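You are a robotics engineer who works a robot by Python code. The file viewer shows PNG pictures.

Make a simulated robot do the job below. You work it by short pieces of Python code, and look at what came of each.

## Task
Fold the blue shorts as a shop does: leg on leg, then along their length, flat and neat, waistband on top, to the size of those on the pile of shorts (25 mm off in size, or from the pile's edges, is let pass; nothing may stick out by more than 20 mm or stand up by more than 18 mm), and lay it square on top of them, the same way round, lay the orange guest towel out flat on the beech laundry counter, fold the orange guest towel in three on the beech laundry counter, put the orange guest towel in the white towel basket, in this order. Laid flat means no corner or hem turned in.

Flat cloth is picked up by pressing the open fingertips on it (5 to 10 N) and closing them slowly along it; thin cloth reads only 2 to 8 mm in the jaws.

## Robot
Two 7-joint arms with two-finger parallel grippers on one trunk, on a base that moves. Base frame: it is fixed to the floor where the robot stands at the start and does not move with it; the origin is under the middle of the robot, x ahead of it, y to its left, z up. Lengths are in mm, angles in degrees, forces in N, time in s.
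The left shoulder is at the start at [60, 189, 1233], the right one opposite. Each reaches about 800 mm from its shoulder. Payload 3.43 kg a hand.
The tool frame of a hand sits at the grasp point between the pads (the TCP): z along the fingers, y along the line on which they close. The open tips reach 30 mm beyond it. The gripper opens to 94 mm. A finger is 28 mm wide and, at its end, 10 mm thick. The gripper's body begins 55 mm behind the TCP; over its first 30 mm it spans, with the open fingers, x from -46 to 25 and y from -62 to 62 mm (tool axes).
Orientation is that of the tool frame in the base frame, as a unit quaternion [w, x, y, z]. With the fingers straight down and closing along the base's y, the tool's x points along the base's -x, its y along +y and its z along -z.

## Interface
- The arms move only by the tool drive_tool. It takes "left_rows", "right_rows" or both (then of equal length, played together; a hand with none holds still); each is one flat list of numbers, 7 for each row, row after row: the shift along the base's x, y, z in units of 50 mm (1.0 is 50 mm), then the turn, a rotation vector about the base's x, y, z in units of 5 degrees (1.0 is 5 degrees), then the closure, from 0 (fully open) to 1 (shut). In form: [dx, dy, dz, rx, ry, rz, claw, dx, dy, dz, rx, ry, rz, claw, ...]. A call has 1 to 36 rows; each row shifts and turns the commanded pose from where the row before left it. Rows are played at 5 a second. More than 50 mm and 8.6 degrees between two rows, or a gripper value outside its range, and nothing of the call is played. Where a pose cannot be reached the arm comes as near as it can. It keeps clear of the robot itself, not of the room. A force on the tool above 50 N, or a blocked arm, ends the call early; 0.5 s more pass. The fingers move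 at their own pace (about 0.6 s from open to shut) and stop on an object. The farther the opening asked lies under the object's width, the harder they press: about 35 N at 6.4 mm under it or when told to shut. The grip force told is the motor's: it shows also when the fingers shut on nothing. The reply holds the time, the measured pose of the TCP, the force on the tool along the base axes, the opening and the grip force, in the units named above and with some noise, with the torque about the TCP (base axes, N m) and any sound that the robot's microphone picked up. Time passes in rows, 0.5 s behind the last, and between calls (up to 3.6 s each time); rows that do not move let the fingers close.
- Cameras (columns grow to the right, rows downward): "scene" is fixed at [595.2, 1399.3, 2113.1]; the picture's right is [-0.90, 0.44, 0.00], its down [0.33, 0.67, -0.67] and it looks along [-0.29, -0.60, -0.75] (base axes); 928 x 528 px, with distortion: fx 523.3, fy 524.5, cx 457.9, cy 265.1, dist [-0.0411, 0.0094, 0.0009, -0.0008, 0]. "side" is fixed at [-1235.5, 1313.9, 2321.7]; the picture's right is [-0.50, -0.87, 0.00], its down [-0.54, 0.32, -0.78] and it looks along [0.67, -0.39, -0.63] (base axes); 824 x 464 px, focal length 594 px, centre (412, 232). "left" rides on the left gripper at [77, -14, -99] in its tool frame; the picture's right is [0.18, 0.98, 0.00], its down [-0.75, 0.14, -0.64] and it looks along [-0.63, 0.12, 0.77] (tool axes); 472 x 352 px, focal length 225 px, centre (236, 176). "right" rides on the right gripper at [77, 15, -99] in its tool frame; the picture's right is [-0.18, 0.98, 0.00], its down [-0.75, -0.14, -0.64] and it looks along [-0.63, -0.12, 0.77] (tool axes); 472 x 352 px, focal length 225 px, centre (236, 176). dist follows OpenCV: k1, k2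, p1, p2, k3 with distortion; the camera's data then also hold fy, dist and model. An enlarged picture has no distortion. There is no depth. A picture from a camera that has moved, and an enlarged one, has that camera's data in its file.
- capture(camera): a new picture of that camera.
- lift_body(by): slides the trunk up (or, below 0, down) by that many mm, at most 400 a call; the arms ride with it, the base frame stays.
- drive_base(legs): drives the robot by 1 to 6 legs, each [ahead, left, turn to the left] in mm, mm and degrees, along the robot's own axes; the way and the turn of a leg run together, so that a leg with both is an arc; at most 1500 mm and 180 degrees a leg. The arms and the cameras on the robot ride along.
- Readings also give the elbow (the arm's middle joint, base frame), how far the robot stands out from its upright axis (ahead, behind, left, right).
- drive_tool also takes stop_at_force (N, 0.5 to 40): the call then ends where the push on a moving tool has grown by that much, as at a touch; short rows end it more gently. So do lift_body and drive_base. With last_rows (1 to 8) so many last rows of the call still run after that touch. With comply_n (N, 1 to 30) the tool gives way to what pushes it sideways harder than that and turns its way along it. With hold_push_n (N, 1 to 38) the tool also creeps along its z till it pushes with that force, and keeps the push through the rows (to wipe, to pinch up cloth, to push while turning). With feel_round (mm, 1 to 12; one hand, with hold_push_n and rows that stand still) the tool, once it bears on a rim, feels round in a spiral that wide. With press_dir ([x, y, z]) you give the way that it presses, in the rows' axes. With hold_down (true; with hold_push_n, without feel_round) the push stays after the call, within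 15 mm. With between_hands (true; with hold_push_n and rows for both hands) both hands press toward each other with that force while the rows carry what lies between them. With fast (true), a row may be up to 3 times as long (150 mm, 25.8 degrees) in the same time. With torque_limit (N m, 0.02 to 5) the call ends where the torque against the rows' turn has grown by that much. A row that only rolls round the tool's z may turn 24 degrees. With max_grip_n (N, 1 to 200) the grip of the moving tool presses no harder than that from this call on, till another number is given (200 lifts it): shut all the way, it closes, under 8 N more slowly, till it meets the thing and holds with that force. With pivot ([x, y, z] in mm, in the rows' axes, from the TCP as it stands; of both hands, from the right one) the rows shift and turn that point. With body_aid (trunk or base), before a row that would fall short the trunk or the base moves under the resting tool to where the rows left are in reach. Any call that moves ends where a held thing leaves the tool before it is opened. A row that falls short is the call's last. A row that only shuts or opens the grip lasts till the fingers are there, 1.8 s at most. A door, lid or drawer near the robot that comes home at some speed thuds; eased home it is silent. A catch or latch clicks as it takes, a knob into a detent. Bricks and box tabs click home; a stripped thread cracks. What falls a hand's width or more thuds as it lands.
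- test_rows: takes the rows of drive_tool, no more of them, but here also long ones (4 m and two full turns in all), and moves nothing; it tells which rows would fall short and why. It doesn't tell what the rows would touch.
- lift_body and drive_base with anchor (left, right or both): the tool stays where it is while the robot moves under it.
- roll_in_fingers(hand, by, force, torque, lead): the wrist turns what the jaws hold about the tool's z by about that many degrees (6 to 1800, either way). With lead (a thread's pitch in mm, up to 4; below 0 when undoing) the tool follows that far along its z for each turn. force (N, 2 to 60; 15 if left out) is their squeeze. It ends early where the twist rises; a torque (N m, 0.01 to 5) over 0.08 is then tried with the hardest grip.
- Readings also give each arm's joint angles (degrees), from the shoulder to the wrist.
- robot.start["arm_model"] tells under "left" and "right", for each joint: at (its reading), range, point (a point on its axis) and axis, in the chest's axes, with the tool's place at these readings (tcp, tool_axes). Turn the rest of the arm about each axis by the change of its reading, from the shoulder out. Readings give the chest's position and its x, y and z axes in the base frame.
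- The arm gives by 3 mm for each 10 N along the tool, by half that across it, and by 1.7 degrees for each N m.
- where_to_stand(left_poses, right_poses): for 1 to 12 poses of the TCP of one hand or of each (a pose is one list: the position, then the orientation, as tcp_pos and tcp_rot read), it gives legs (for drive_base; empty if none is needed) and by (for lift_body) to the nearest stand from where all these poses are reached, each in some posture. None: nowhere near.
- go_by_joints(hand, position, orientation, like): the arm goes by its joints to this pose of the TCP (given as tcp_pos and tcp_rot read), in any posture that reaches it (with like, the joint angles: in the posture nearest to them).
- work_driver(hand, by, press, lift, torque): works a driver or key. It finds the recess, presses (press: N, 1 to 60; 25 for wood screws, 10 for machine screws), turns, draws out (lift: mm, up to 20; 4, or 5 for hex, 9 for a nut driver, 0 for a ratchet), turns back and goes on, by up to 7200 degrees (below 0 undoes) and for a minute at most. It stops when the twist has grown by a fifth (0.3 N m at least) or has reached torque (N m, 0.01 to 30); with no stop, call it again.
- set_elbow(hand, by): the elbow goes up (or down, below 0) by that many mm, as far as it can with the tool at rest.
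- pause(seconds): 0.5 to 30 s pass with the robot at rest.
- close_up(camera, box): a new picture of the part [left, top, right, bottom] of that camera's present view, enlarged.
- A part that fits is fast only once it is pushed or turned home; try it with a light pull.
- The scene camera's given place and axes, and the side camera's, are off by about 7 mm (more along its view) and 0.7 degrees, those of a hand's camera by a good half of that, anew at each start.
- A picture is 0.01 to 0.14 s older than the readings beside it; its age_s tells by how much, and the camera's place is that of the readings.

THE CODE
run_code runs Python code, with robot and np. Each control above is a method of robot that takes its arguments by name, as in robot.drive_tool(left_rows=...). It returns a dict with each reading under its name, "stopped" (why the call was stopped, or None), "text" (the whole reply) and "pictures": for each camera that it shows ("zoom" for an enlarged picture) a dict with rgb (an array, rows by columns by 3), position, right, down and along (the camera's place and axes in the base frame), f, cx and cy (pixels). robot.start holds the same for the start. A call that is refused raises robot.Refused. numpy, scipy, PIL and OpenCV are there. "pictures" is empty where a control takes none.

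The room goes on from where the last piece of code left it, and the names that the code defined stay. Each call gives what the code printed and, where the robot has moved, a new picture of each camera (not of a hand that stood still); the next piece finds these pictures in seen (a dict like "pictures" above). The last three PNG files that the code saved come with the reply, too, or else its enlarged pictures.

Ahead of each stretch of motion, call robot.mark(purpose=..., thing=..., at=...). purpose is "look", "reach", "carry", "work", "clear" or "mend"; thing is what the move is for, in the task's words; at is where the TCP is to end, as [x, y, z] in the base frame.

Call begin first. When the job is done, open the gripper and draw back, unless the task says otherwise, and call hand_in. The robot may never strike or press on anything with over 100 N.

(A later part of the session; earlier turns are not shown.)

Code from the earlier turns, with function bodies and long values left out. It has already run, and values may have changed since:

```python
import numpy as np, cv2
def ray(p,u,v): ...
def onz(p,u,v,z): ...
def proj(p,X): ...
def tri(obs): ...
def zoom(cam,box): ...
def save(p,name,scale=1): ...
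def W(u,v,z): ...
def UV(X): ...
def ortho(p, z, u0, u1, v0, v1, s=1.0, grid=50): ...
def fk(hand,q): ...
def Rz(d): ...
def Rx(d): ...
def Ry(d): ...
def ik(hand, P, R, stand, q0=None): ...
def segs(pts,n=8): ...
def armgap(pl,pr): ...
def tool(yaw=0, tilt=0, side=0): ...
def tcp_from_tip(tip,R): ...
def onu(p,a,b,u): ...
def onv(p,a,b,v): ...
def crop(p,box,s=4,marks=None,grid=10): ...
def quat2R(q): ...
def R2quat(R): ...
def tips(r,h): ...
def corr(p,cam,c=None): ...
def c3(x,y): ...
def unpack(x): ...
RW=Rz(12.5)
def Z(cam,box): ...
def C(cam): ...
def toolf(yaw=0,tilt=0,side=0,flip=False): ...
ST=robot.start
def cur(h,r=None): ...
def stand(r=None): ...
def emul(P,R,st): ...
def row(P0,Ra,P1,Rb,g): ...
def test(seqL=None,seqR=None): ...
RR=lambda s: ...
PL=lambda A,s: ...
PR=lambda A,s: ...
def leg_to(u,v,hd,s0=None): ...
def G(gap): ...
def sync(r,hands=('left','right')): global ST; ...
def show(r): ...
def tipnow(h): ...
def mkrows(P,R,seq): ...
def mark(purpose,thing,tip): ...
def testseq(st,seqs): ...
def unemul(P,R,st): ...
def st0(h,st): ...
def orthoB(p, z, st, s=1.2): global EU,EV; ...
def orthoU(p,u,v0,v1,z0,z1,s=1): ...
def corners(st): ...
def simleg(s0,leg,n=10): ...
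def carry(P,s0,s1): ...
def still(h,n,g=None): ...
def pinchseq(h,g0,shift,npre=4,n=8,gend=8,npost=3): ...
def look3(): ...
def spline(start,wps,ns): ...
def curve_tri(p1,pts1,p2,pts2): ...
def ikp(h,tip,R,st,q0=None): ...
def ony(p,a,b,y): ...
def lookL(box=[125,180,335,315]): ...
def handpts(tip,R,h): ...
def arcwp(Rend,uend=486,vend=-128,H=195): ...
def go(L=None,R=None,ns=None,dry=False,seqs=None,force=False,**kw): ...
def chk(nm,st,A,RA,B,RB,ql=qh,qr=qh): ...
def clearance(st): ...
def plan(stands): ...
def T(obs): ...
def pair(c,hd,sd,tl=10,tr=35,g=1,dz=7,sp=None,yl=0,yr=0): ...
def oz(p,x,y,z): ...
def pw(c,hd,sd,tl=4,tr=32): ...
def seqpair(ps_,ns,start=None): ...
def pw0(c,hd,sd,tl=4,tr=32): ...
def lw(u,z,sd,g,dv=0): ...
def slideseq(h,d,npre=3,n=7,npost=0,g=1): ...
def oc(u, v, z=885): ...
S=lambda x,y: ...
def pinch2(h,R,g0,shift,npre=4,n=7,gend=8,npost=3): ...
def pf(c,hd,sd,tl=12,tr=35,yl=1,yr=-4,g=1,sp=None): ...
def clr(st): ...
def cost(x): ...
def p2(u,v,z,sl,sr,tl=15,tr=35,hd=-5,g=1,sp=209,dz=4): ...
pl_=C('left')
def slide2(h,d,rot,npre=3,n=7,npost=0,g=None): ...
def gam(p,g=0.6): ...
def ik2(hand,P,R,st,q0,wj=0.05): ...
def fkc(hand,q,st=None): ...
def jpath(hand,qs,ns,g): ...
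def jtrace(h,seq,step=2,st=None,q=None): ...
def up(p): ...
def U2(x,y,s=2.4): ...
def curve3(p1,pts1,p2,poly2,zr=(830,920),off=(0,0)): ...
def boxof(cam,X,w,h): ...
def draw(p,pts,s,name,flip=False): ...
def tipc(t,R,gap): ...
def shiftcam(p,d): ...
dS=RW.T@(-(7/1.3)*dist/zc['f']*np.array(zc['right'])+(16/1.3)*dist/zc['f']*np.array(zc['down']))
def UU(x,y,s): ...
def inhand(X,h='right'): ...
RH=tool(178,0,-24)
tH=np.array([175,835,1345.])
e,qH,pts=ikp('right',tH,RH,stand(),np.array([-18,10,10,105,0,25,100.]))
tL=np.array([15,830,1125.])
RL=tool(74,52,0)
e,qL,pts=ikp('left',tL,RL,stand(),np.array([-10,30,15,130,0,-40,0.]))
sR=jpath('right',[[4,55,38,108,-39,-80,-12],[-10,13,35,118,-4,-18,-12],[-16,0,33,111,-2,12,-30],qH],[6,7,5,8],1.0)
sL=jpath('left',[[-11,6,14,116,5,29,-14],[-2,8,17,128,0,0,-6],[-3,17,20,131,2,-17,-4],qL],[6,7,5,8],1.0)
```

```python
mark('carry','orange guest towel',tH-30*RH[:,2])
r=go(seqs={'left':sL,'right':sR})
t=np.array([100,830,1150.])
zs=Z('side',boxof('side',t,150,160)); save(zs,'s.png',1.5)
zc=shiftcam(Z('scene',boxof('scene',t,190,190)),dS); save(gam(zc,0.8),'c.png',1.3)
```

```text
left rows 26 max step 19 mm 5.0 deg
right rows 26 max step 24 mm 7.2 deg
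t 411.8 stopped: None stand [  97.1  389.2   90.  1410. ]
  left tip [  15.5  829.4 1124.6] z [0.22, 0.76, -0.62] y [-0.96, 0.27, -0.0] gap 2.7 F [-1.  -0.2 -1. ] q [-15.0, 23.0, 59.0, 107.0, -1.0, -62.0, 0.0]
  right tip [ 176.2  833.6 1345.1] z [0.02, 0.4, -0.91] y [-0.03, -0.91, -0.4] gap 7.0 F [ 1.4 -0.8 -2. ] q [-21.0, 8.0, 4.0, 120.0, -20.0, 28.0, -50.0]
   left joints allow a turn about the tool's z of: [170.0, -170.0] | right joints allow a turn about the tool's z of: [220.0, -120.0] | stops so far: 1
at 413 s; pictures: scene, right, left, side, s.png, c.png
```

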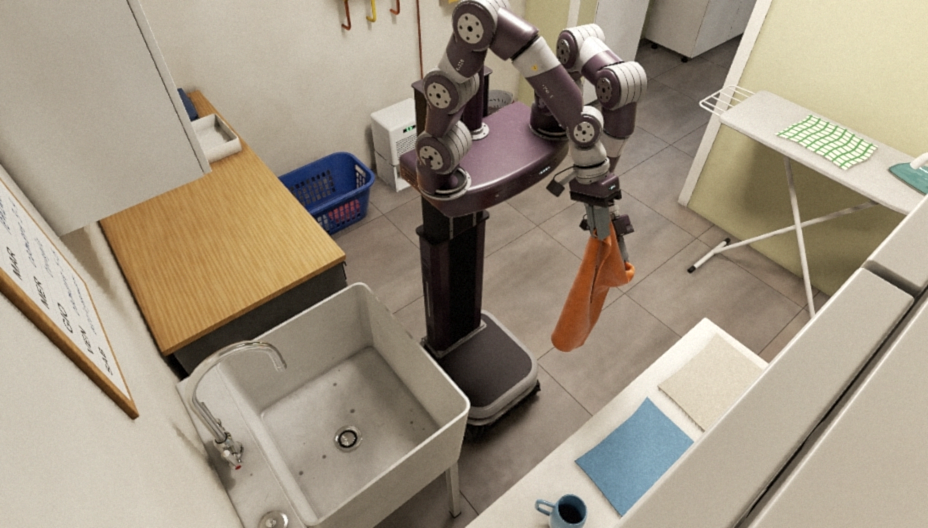

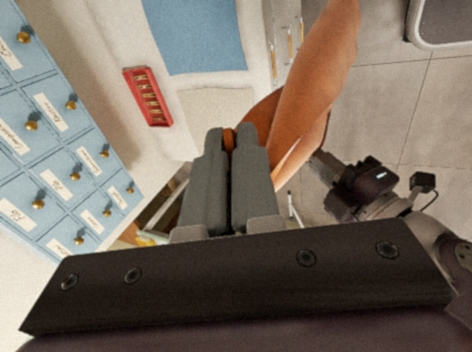

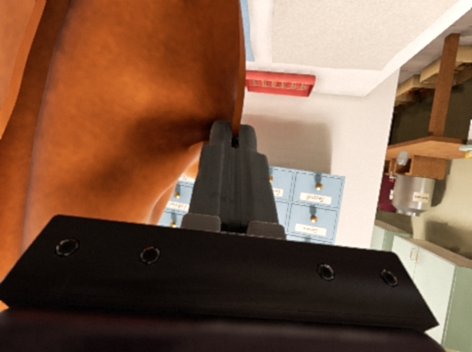

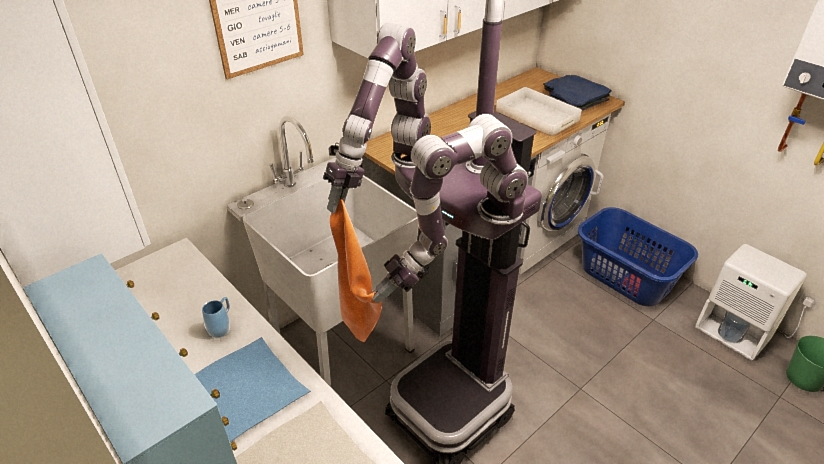

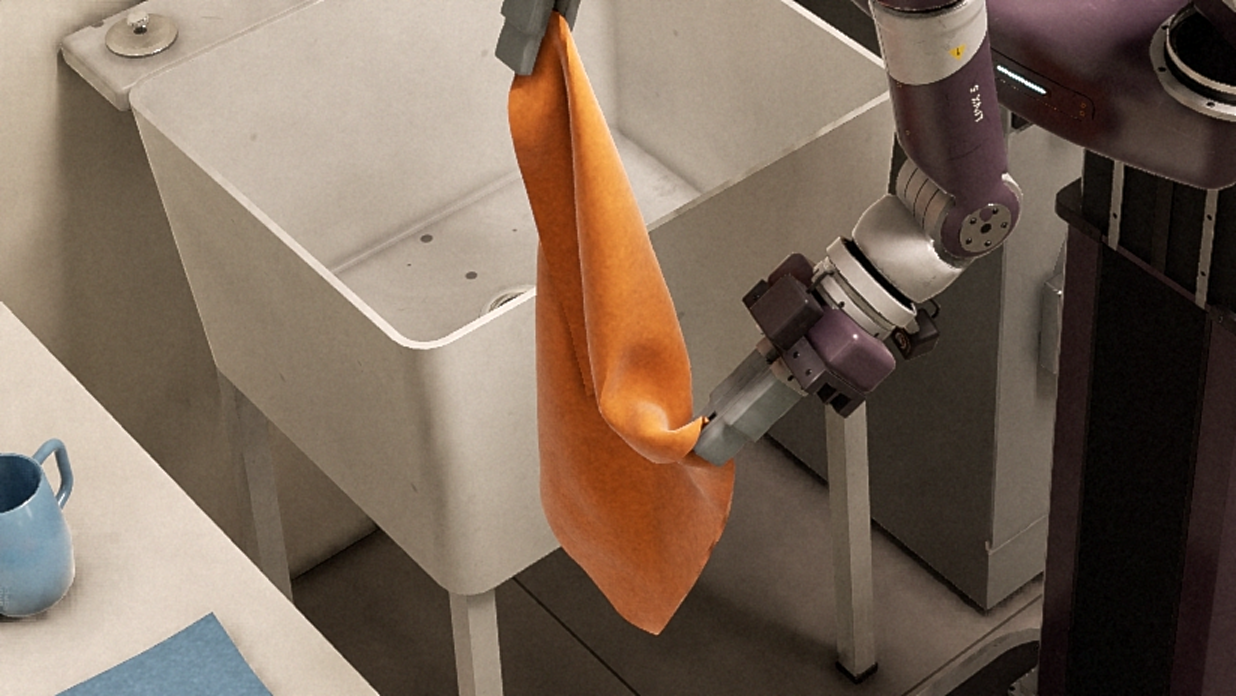

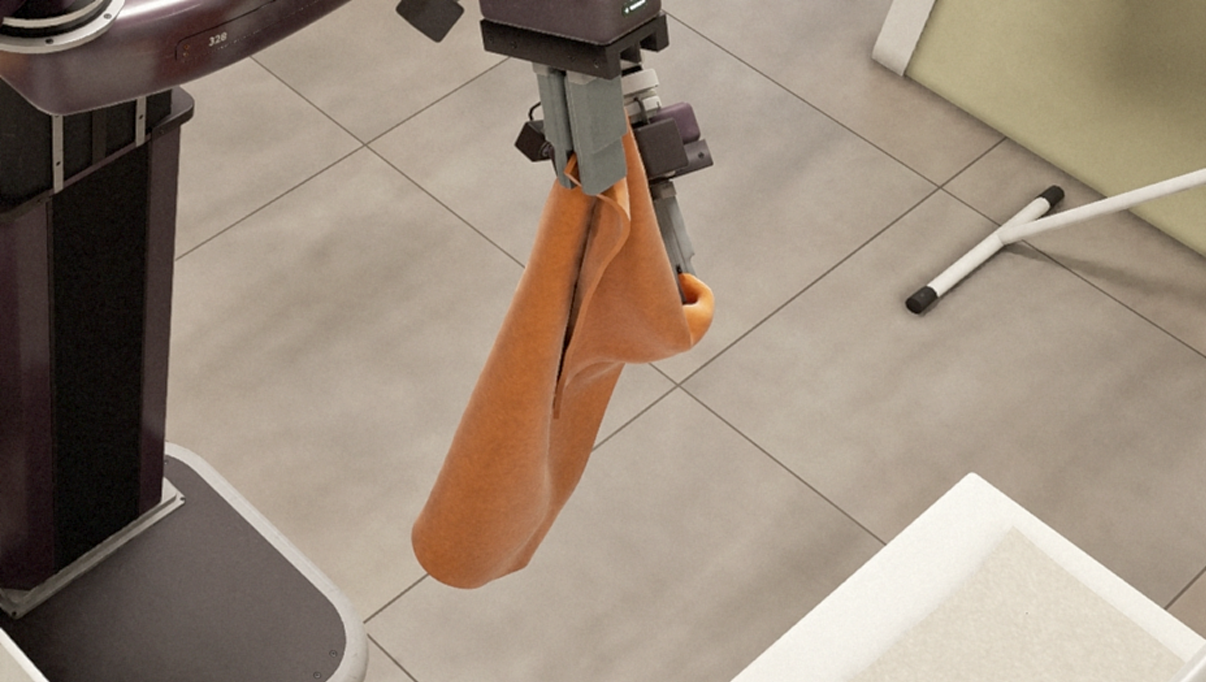

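```python
tl,Rl,_=tipnow('left')
wp=[(tl-6*Rl[:,2],Rl,G(30)),(tl-70*Rl[:,2]+[-20,0,-25],tool(68,60,0),G(45)),((-40,745,1010),tool(45,80,0),G(50))]
sL=spline(tipnow('left'),wp,[3,4,8]); jtrace('left',sL,3)
mark('reach','orange guest towel',(-60,725,1015))
r=go(seqs={'left':sL})
r=robot.pause(seconds=3); sync(r); show(r)
t=np.array([160,810,1090.])
zs=Z('side',boxof('side',t,150,175)); save(zs,'s.png',1.6)
zc=shiftcam(Z('scene',boxof('scene',t,190,190)),dS); save(gam(zc,0.8),'c.png',1.3)
pl_=C('left'); save(up(pl_),'l.png',2)
```

```text
left 3 0.0 [-16, 22, 59, 109, 0, -63, 0]
left 6 0.0 [-4, 26, 61, 117, -14, -81, -7]
left 9 0.0 [15, 38, 63, 111, -38, -89, -20]
left 12 0.0 [32, 58, 63, 89, -63, -85, -27]
left 15 0.0 [40, 75, 60, 67, -82, -82, -22]
{'left': [25.0, 3.8]} left hand would fall short: row 9, 10 (row 9: the arm would meet the robot's body; short by 7.0 mm and 2.0 degrees; another posture of the arm reaches the last pose; with body_aid the robot looks for a place from which the rows are in reach)
Traceback (most recent call last):
  File "code214", line 6, in <module>
    r=go(seqs={'left':sL})
  File "code55", line 11, in go
    raise RuntimeError('not run')
RuntimeError: not run
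at 414 s; pictures: scene, side
```

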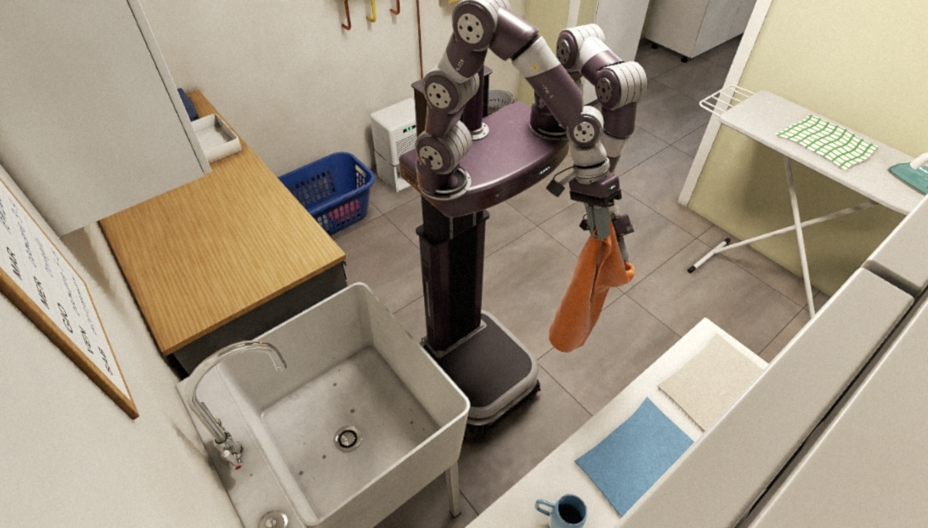

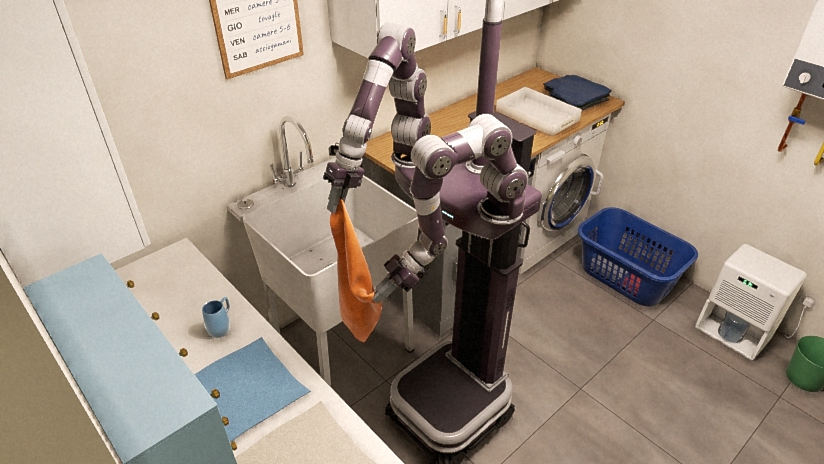

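```python
wp=[(tl-6*Rl[:,2],Rl,G(30)),(tl+[-55,-20,-25],tool(66,60,0),G(45)),((-40,790,1010),tool(42,78,0),G(50))]
mark('reach','orange guest towel',(-60,770,1015))
r=go(wp,None,[3,4,7])
r=robot.pause(seconds=2); sync(r); show(r)
t=np.array([160,810,1090.])
zs=Z('side',boxof('side',t,150,175)); save(zs,'s.png',1.6)
zc=shiftcam(Z('scene',boxof('scene',t,190,190)),dS); save(gam(zc,0.8),'c.png',1.3)
pl_=C('left'); save(up(pl_),'l.png',2)
```

```text
left rows 14 max step 22 mm 4.3 deg
t 417.9 stopped: None stand [  97.1  389.2   90.  1410.1]
  left tip [ -41.1  789.5 1009.4] z [0.72, 0.66, -0.2] y [-0.67, 0.74, 0.01] gap 50.7 F [-1.1 -0.3 -1.1] q [32.0, 72.0, 59.0, 62.0, -78.0, -81.0, -13.0]
  right tip [ 175.2  833.6 1345.3] z [0.02, 0.4, -0.91] y [-0.03, -0.91, -0.4] gap 7.0 F [ 1.3 -1.2 -2.1] q [-21.0, 8.0, 4.0, 120.0, -20.0, 28.0, -50.0]
   left joints allow a turn about the tool's z of: [170.0, -190.0] | stops so far: 1
t 420.0 stopped: None stand [  97.1  389.2   90.  1410.1]
  left tip [ -41.2  789.6 1009.5] z [0.72, 0.66, -0.2] y [-0.67, 0.74, 0.01] gap 50.7 F [-1.2 -0.3 -1. ] q [32.0, 72.0, 59.0, 62.0, -78.0, -81.0, -13.0]
  right tip [ 175.1  833.7 1345.3] z [0.02, 0.4, -0.91] y [-0.03, -0.91, -0.4] gap 7.0 F [ 1.4 -0.9 -1.8] q [-21.0, 8.0, 4.0, 120.0, -20.0, 28.0, -50.0]
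   stops so far: 1
at 423 s; pictures: scene, left, side, s.png, c.png, l.png
```

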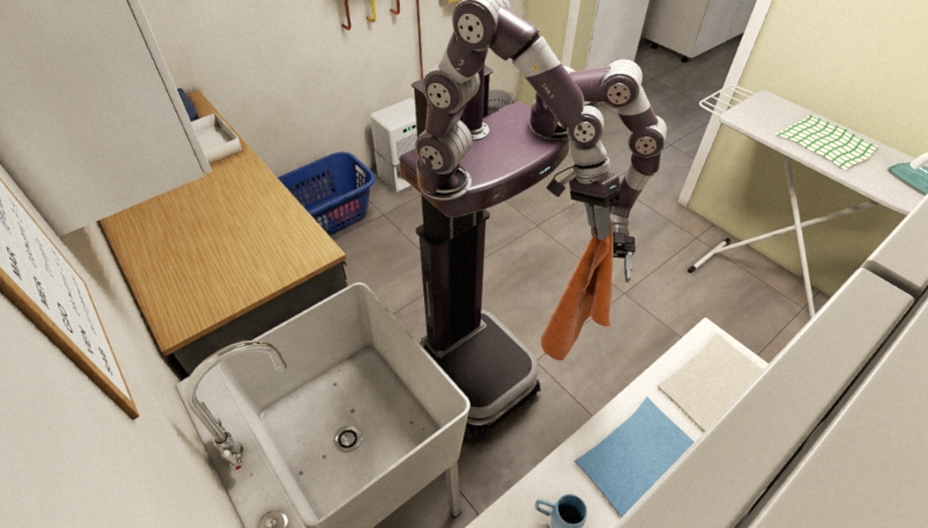

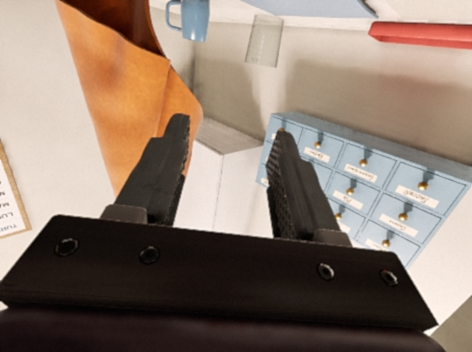

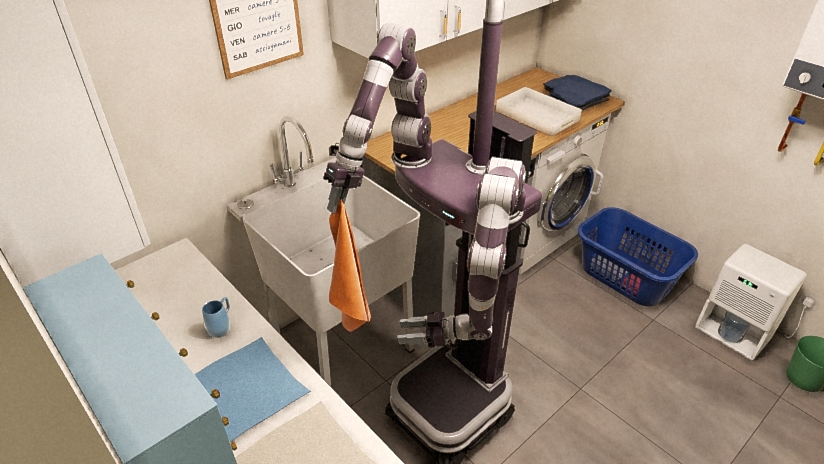

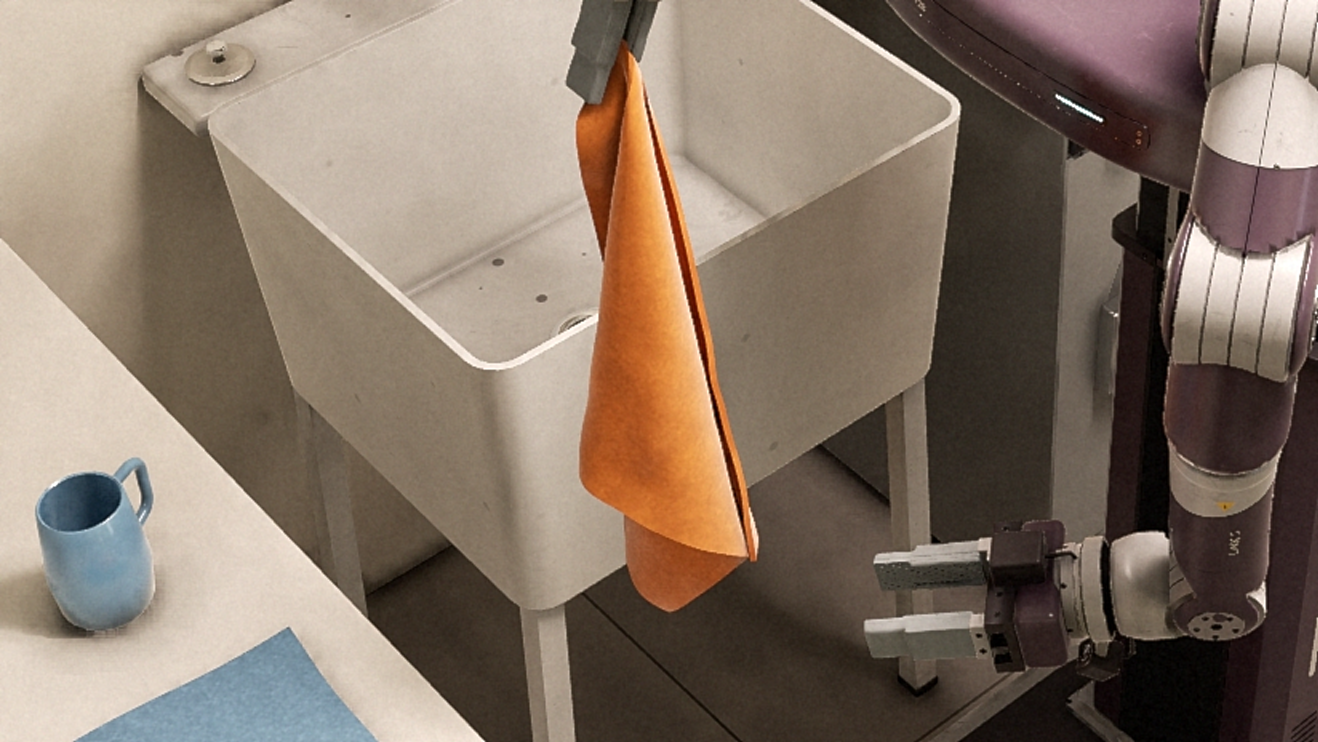

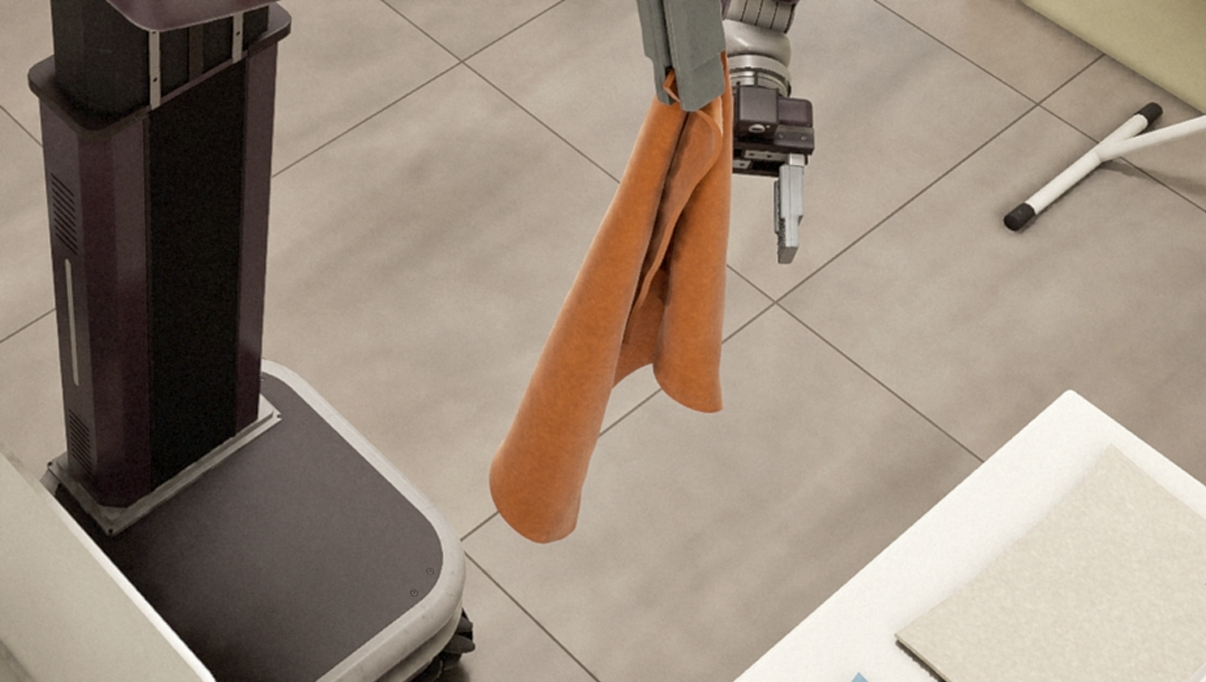

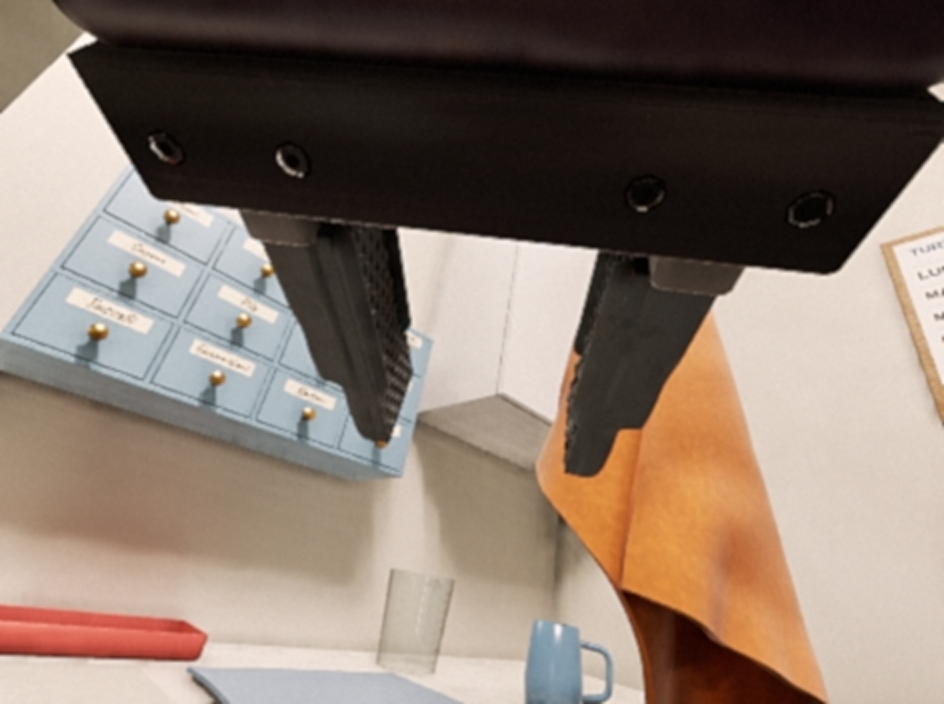

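```python
zl=Z('left',[60,0,230,130]); save(gam(up(zl),0.7),'l.png',2.4)
zs2=Z('side',[330,280,390,340]); save(zs2,'s.png',1.4)
zr=C('right'); save(gam(zr,0.8),'r.png',2)
```

```text
at 426 s; pictures: l.png, s.png, r.png
```

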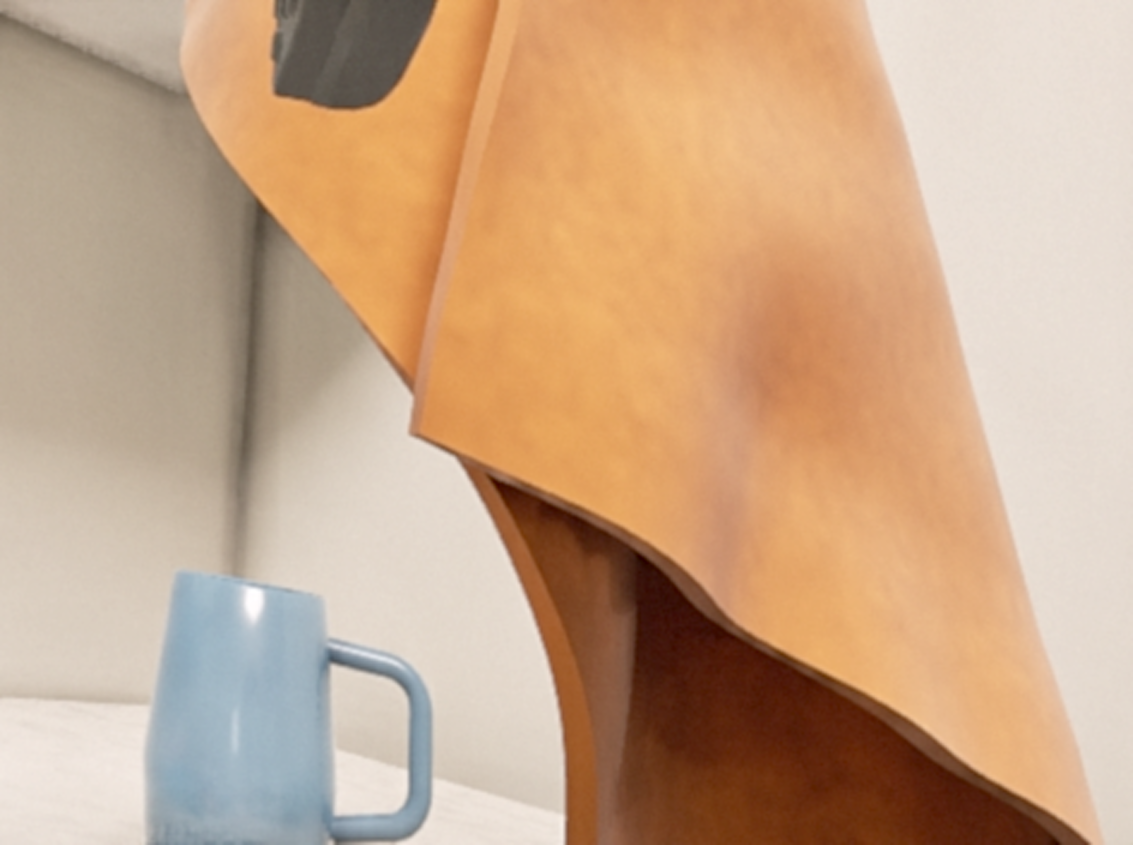

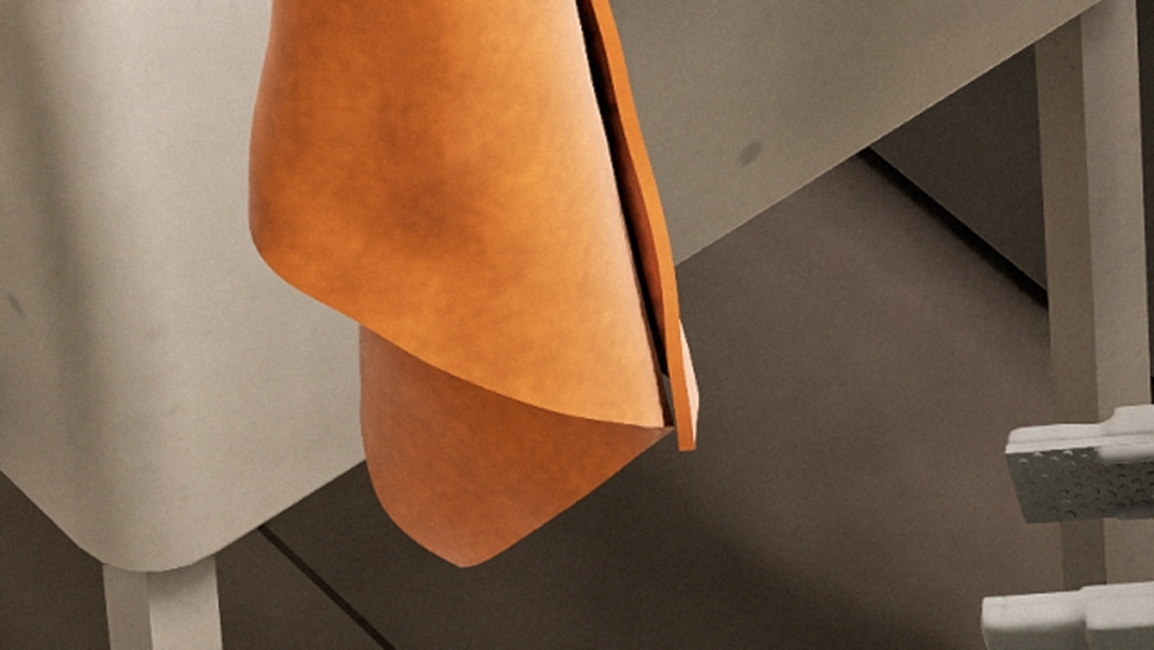

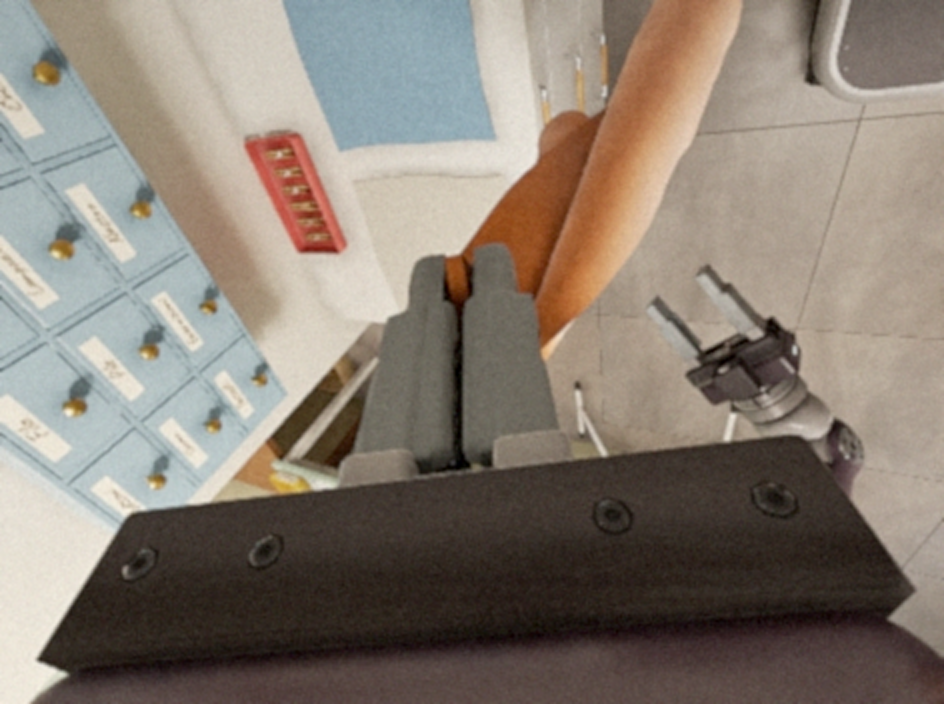

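```python
Cc,res=T([(zl,*UU(414,433,2.4)),(zs2,686/1.4,450/1.4)]); print('C',Cc,res)
long_side=np.array([(686,450),(680,380),(668,280),(648,185),(620,80),(595,0)])/1.4
for o in curve3(zl,[UU(*x,2.4) for x in [(422,370),(440,280),(462,190),(485,100),(505,10)]],zs2,long_side,zr=(940,1150)): print('long',o)
lobe_side=np.array([(665,427),(600,422),(540,406),(470,377),(400,342),(330,305),(270,268),(250,225)])/1.4
for o in curve3(zl,[UU(*x,2.4) for x in [(410,388),(370,335),(330,280),(270,213),(225,160),(187,90)]],zs2,lobe_side,zr=(940,1150)): print('lobe',o)
print(UV(zl['position']))
# short hem: assume it keeps near the side camera's edge-on plane
short_side=np.array([(686,450),(695,425),(699,400),(693,360),(682,322)])/1.4
for px in [(480,463),(560,500),(640,540),(720,612)]:
    o=UV(zl['position']); d=RW.T@ray(zl,*UU(*px,2.4))[1] if isinstance(ray(zl,*UU(*px,2.4)),tuple) else RW.T@ray(zl,*UU(*px,2.4))
    d=d/np.linalg.norm(d)
    print(px,[((o+d*s).round().tolist(),(proj(zs2,(RW@(o+d*s))[None])[0]*1.4).round().tolist()) for s in (250,270,290)])
```

```text
C [ 65.4 810.  978. ] [4.2, 4.2]
long (np.float64(3.8508263139515035), array([ 72., 809., 990.]))
long (np.float64(2.561479194267819), array([  72.,  807., 1002.]))
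long (np.float64(0.5456816896749032), array([  76.,  806., 1016.]))
long (np.float64(0.49320347051923097), array([  80.,  804., 1031.]))
long (np.float64(0.2987123863576416), array([  86.,  803., 1048.]))
lobe (np.float64(0.7977219023540891), array([171., 868., 998.]))
lobe (np.float64(1.1680596952886724), array([ 158.,  870., 1006.]))
lobe (np.float64(0.5715278063073164), array([ 149.,  875., 1015.]))
lobe (np.float64(0.02796934638030522), array([ 129.,  877., 1024.]))
lobe (np.float64(0.2003799055717313), array([ 114.,  878., 1031.]))
lobe (np.float64(0.02636411978209766), array([ 110.,  888., 1045.]))
[-136.8  690.4  963.6]
(480, 463) [([84.0, 806.0, 979.0], [658.0, 389.0]), ([102.0, 816.0, 981.0], [593.0, 368.0]), ([119.0, 825.0, 982.0], [528.0, 347.0])]
(560, 500) [([89.0, 797.0, 976.0], [674.0, 370.0]), ([107.0, 805.0, 977.0], [610.0, 347.0]), ([125.0, 814.0, 978.0], [547.0, 325.0])]
(640, 540) [([93.0, 788.0, 973.0], [690.0, 353.0]), ([112.0, 795.0, 974.0], [628.0, 330.0]), ([130.0, 803.0, 975.0], [566.0, 306.0])]
(720, 612) [([97.0, 779.0, 966.0], [706.0, 348.0]), ([116.0, 786.0, 967.0], [646.0, 324.0]), ([134.0, 793.0, 967.0], [586.0, 300.0])]
at 426 s; pictures: none, as the robot has not moved
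```

```python
tr,Rr,_=tipnow('right'); ang=45
tr2=tr+[0,45,10]; Rr2=Rz(ang)@Rr
C2=tr2+Rz(ang)@(np.array([68,810,978.])-tr); print(C2)
RLg=tool(-35+ang,90,0); preL=C2+[0,0,15]-120*RLg[:,2]
sR=spline(tipnow('right'),[(tr2,Rr2,1.0)],[14]); sL=spline(tipnow('left'),[(preL,RLg,G(36))],[14])
jtrace('right',sR,7); jtrace('left',sL,4)
print(go(seqs={'left':sL,'right':sR},dry=True))
e,q,pts=ikp('left',preL+150*RLg[:,2],RLg,stand(),np.array([30,80,59,62,-90,-81,-13.])); print(e,q.round())
```

```text
[116.1 786.2 988. ]
right 7 0.0 [-14, 10, 4, 116, 6, 26, -102]
right 14 0.0 [-7, 15, 3, 108, 24, 36, -143]
left 4 0.0 [33, 76, 57, 54, -89, -82, -6]
left 8 0.0 [31, 81, 55, 45, -97, -85, 0]
left 12 0.0 [28, 87, 53, 35, -104, -90, 6]
left 14 0.0 [27, 90, 51, 29, -107, -93, 9]
{'left': [3.4, 2.5], 'right': [4.5, 3.2]} every row is in reach
True
6.332804537360788e-13 [ -1. 100.  19.  63. -79. -90.  -2.]
at 426 s; pictures: scene, side
```

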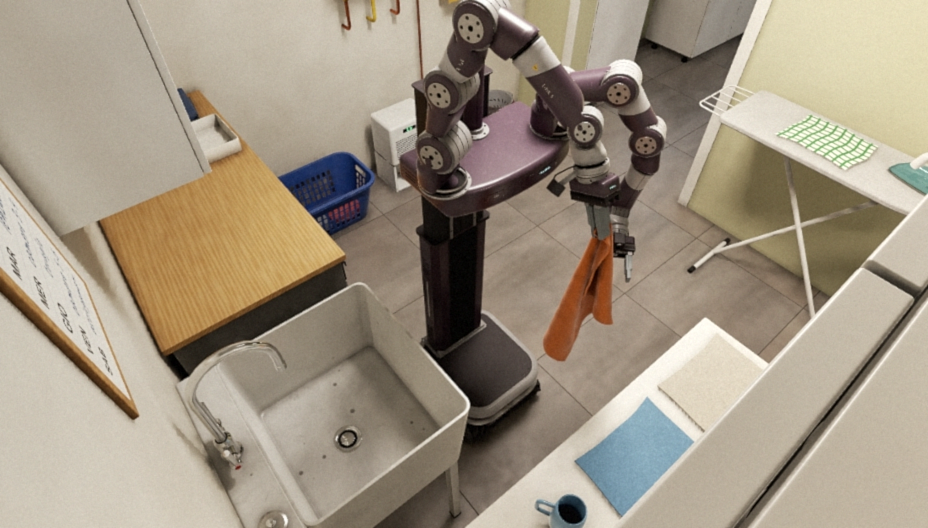

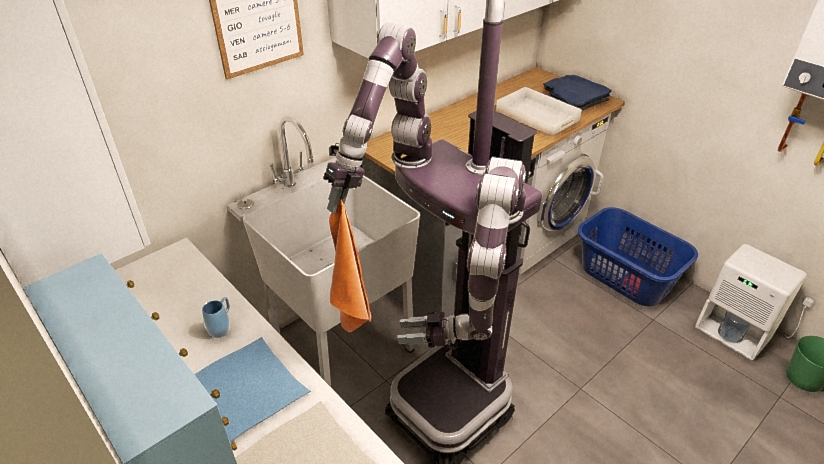

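```python
mark('reach','orange guest towel',C2-5*RLg[:,2])
r=go([(preL,RLg,G(36))],[(tr2,Rr2,1.0)],[12])
r=robot.pause(seconds=2); sync(r)
pl_=C('left'); save(up(pl_),'l0.png',2)
zl=Z('left',[150,0,330,135]); save(gam(up(zl),0.7),'l.png',2.4)
zs2=Z('side',boxof('side',C2+[20,20,20],70,70)); save(zs2,'s.png',1.4)
zc2=shiftcam(Z('scene',boxof('scene',C2+[20,20,0],110,110)),dS); save(gam(zc2,0.8),'c.png',1.2)
```

```text
left rows 12 max step 4 mm 2.9 deg
right rows 12 max step 5 mm 3.8 deg
t 428.6 stopped: None stand [  97.1  389.2   90.  1410. ]
  left tip [  -1.   765.7 1003.8] z [0.99, 0.17, -0.0] y [-0.17, 0.99, -0.0] gap 37.4 F [-1.1 -0.4 -1.1] q [27.0, 93.0, 39.0, 43.0, -107.0, -92.0, 5.0]
  right tip [ 175.1  878.7 1355.5] z [-0.28, 0.3, -0.91] y [0.62, -0.67, -0.41] gap 7.0 F [ 2.5 -1.  -0.9] q [-7.0, 16.0, 2.0, 108.0, 24.0, 36.0, -143.0]
   left joints allow a turn about the tool's z of: [190.0, -170.0] | right joints allow a turn about the tool's z of: [310.0, -30.0] | stops so far: 1
at 434 s; pictures: scene, right, left, side, l.png, s.png, c.png
```

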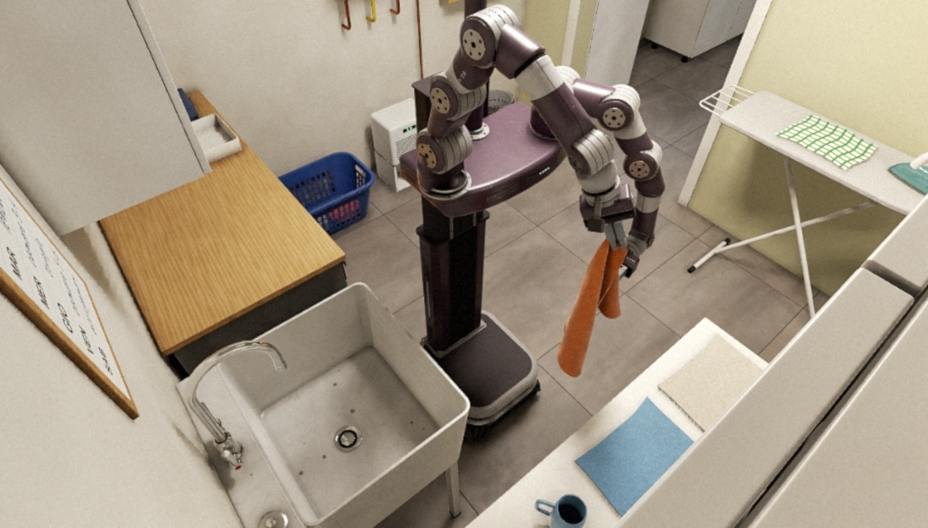

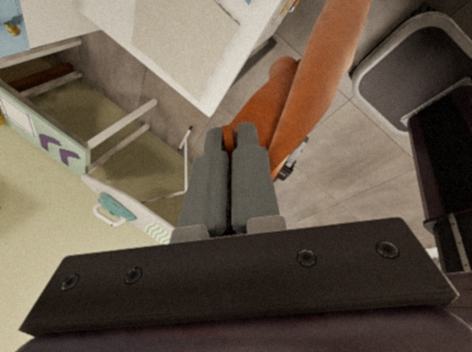

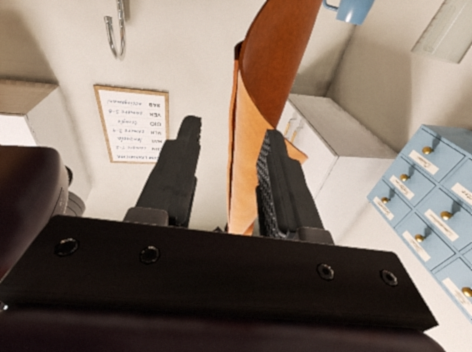

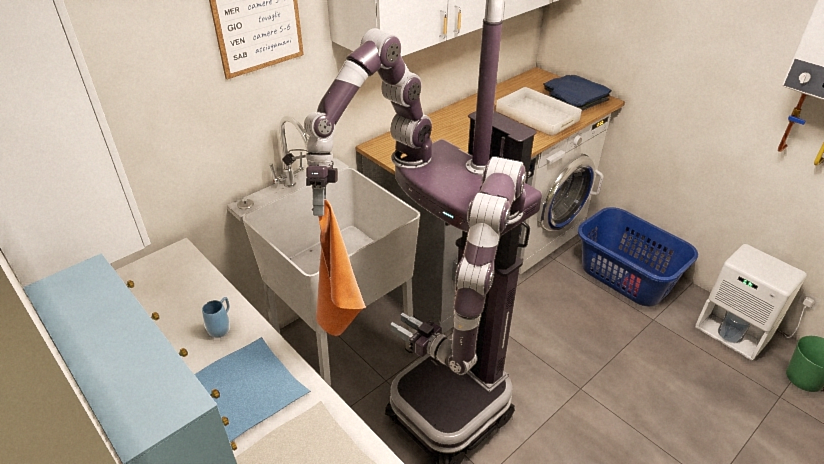

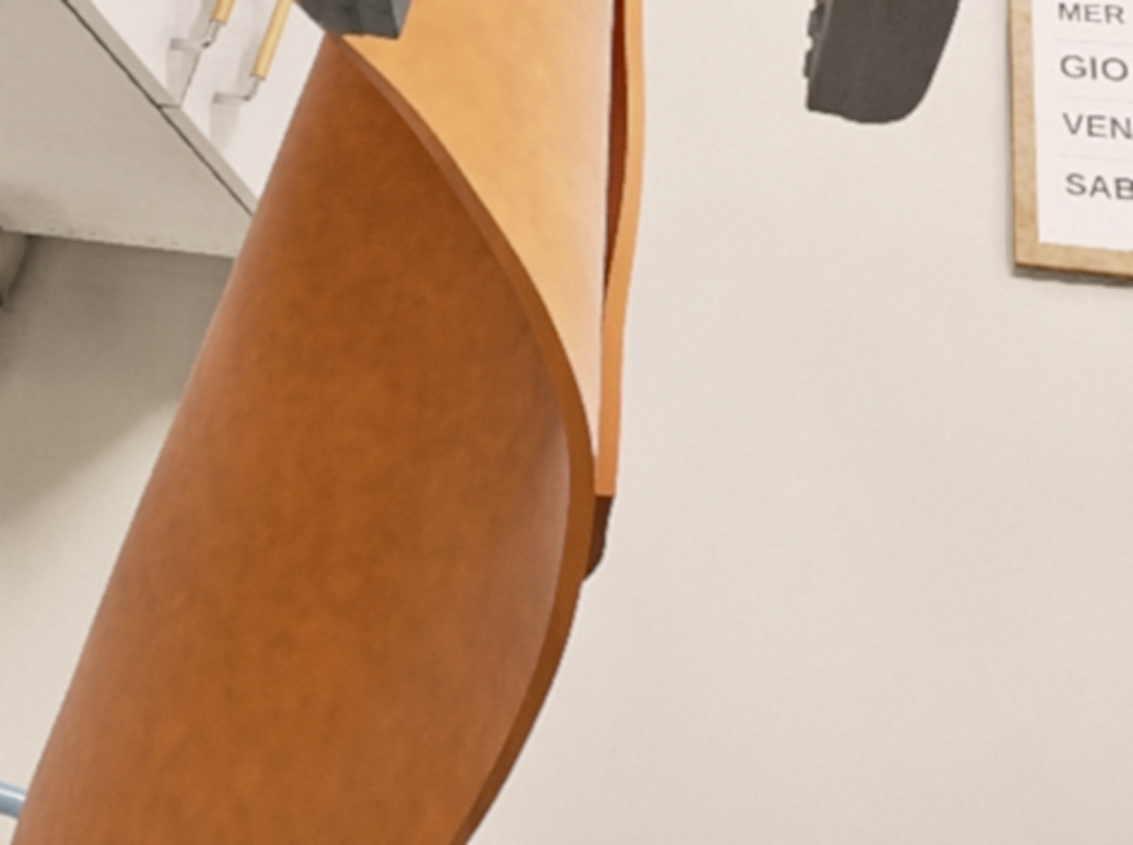

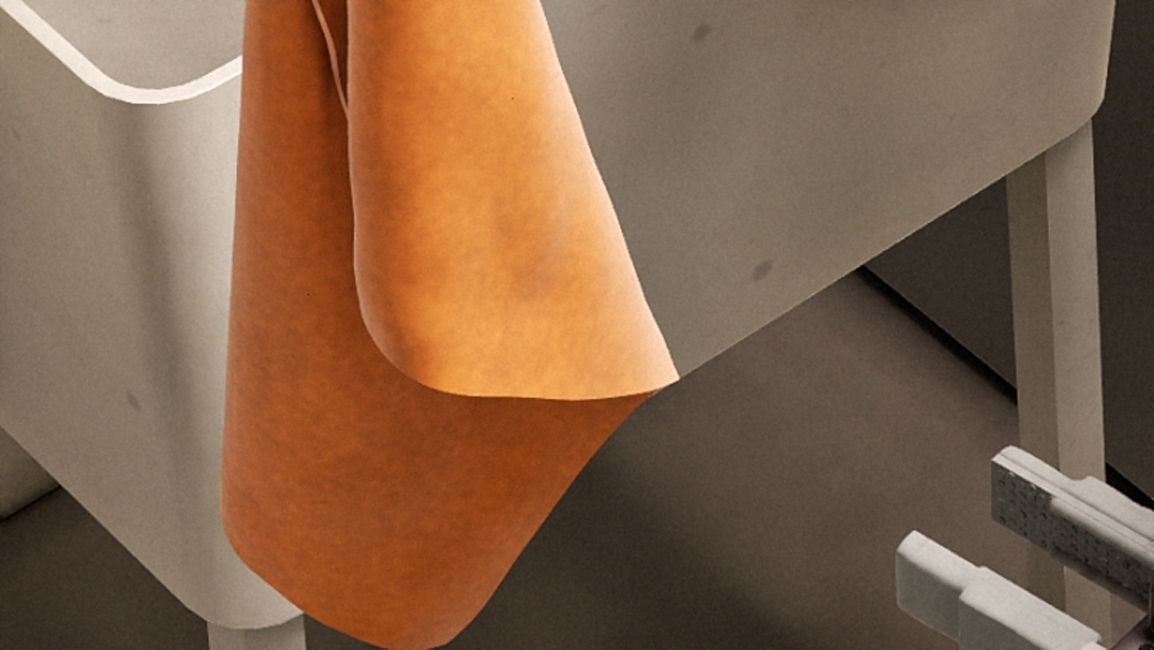

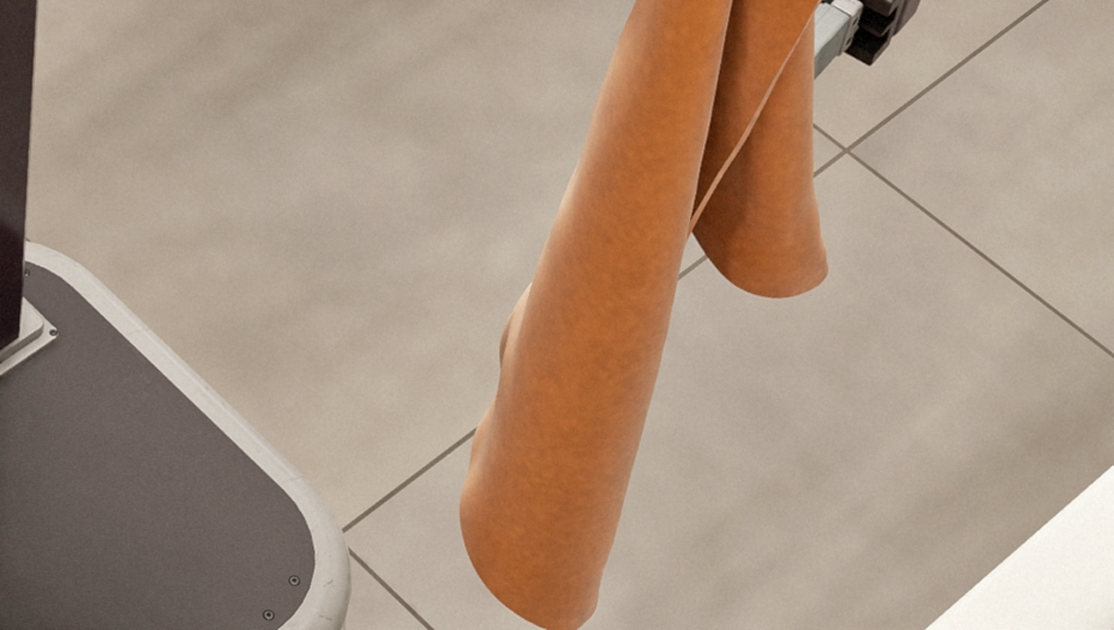

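```python
show(ST)
pl=C('left'); pr=C('right')
print(pl['position'],pl['along'])
save(up(pl),'l.png',2)
ps=Z('scene',boxof('scene',(130,830,1110),230,230)); save(ps,'s.png')
pd=Z('side',boxof('side',(130,830,1110),170,170)); save(pd,'d.png')
print(UV(ps['position']),UV(pd['position']), ps['rgb'].shape, pd['rgb'].shape)
```

```text
t 430.7 stopped: None stand [  97.1  389.2   90.  1410. ]
  left tip [  -1.2  765.6 1003.7] z [0.99, 0.17, -0.0] y [-0.17, 0.99, -0.0] gap 37.4 F [-1.1 -0.5 -1. ] q [27.0, 93.0, 39.0, 43.0, -107.0, -92.0, 5.0]
  right tip [ 174.8  878.6 1355.6] z [-0.28, 0.3, -0.91] y [0.62, -0.67, -0.41] gap 7.0 F [ 2.3 -1.1 -1.1] q [-7.0, 16.0, 2.0, 108.0, 24.0, 36.0, -143.0]
   stops so far: 1
[-279.8  691.2  931.2] [0.7 0.4 0.6]
[ 882.9 1243.1 2113.5] [-919.3 1552.2 2324.5] (525, 928, 3) (464, 824, 3)
at 435 s; pictures: l.png, s.png, d.png
```

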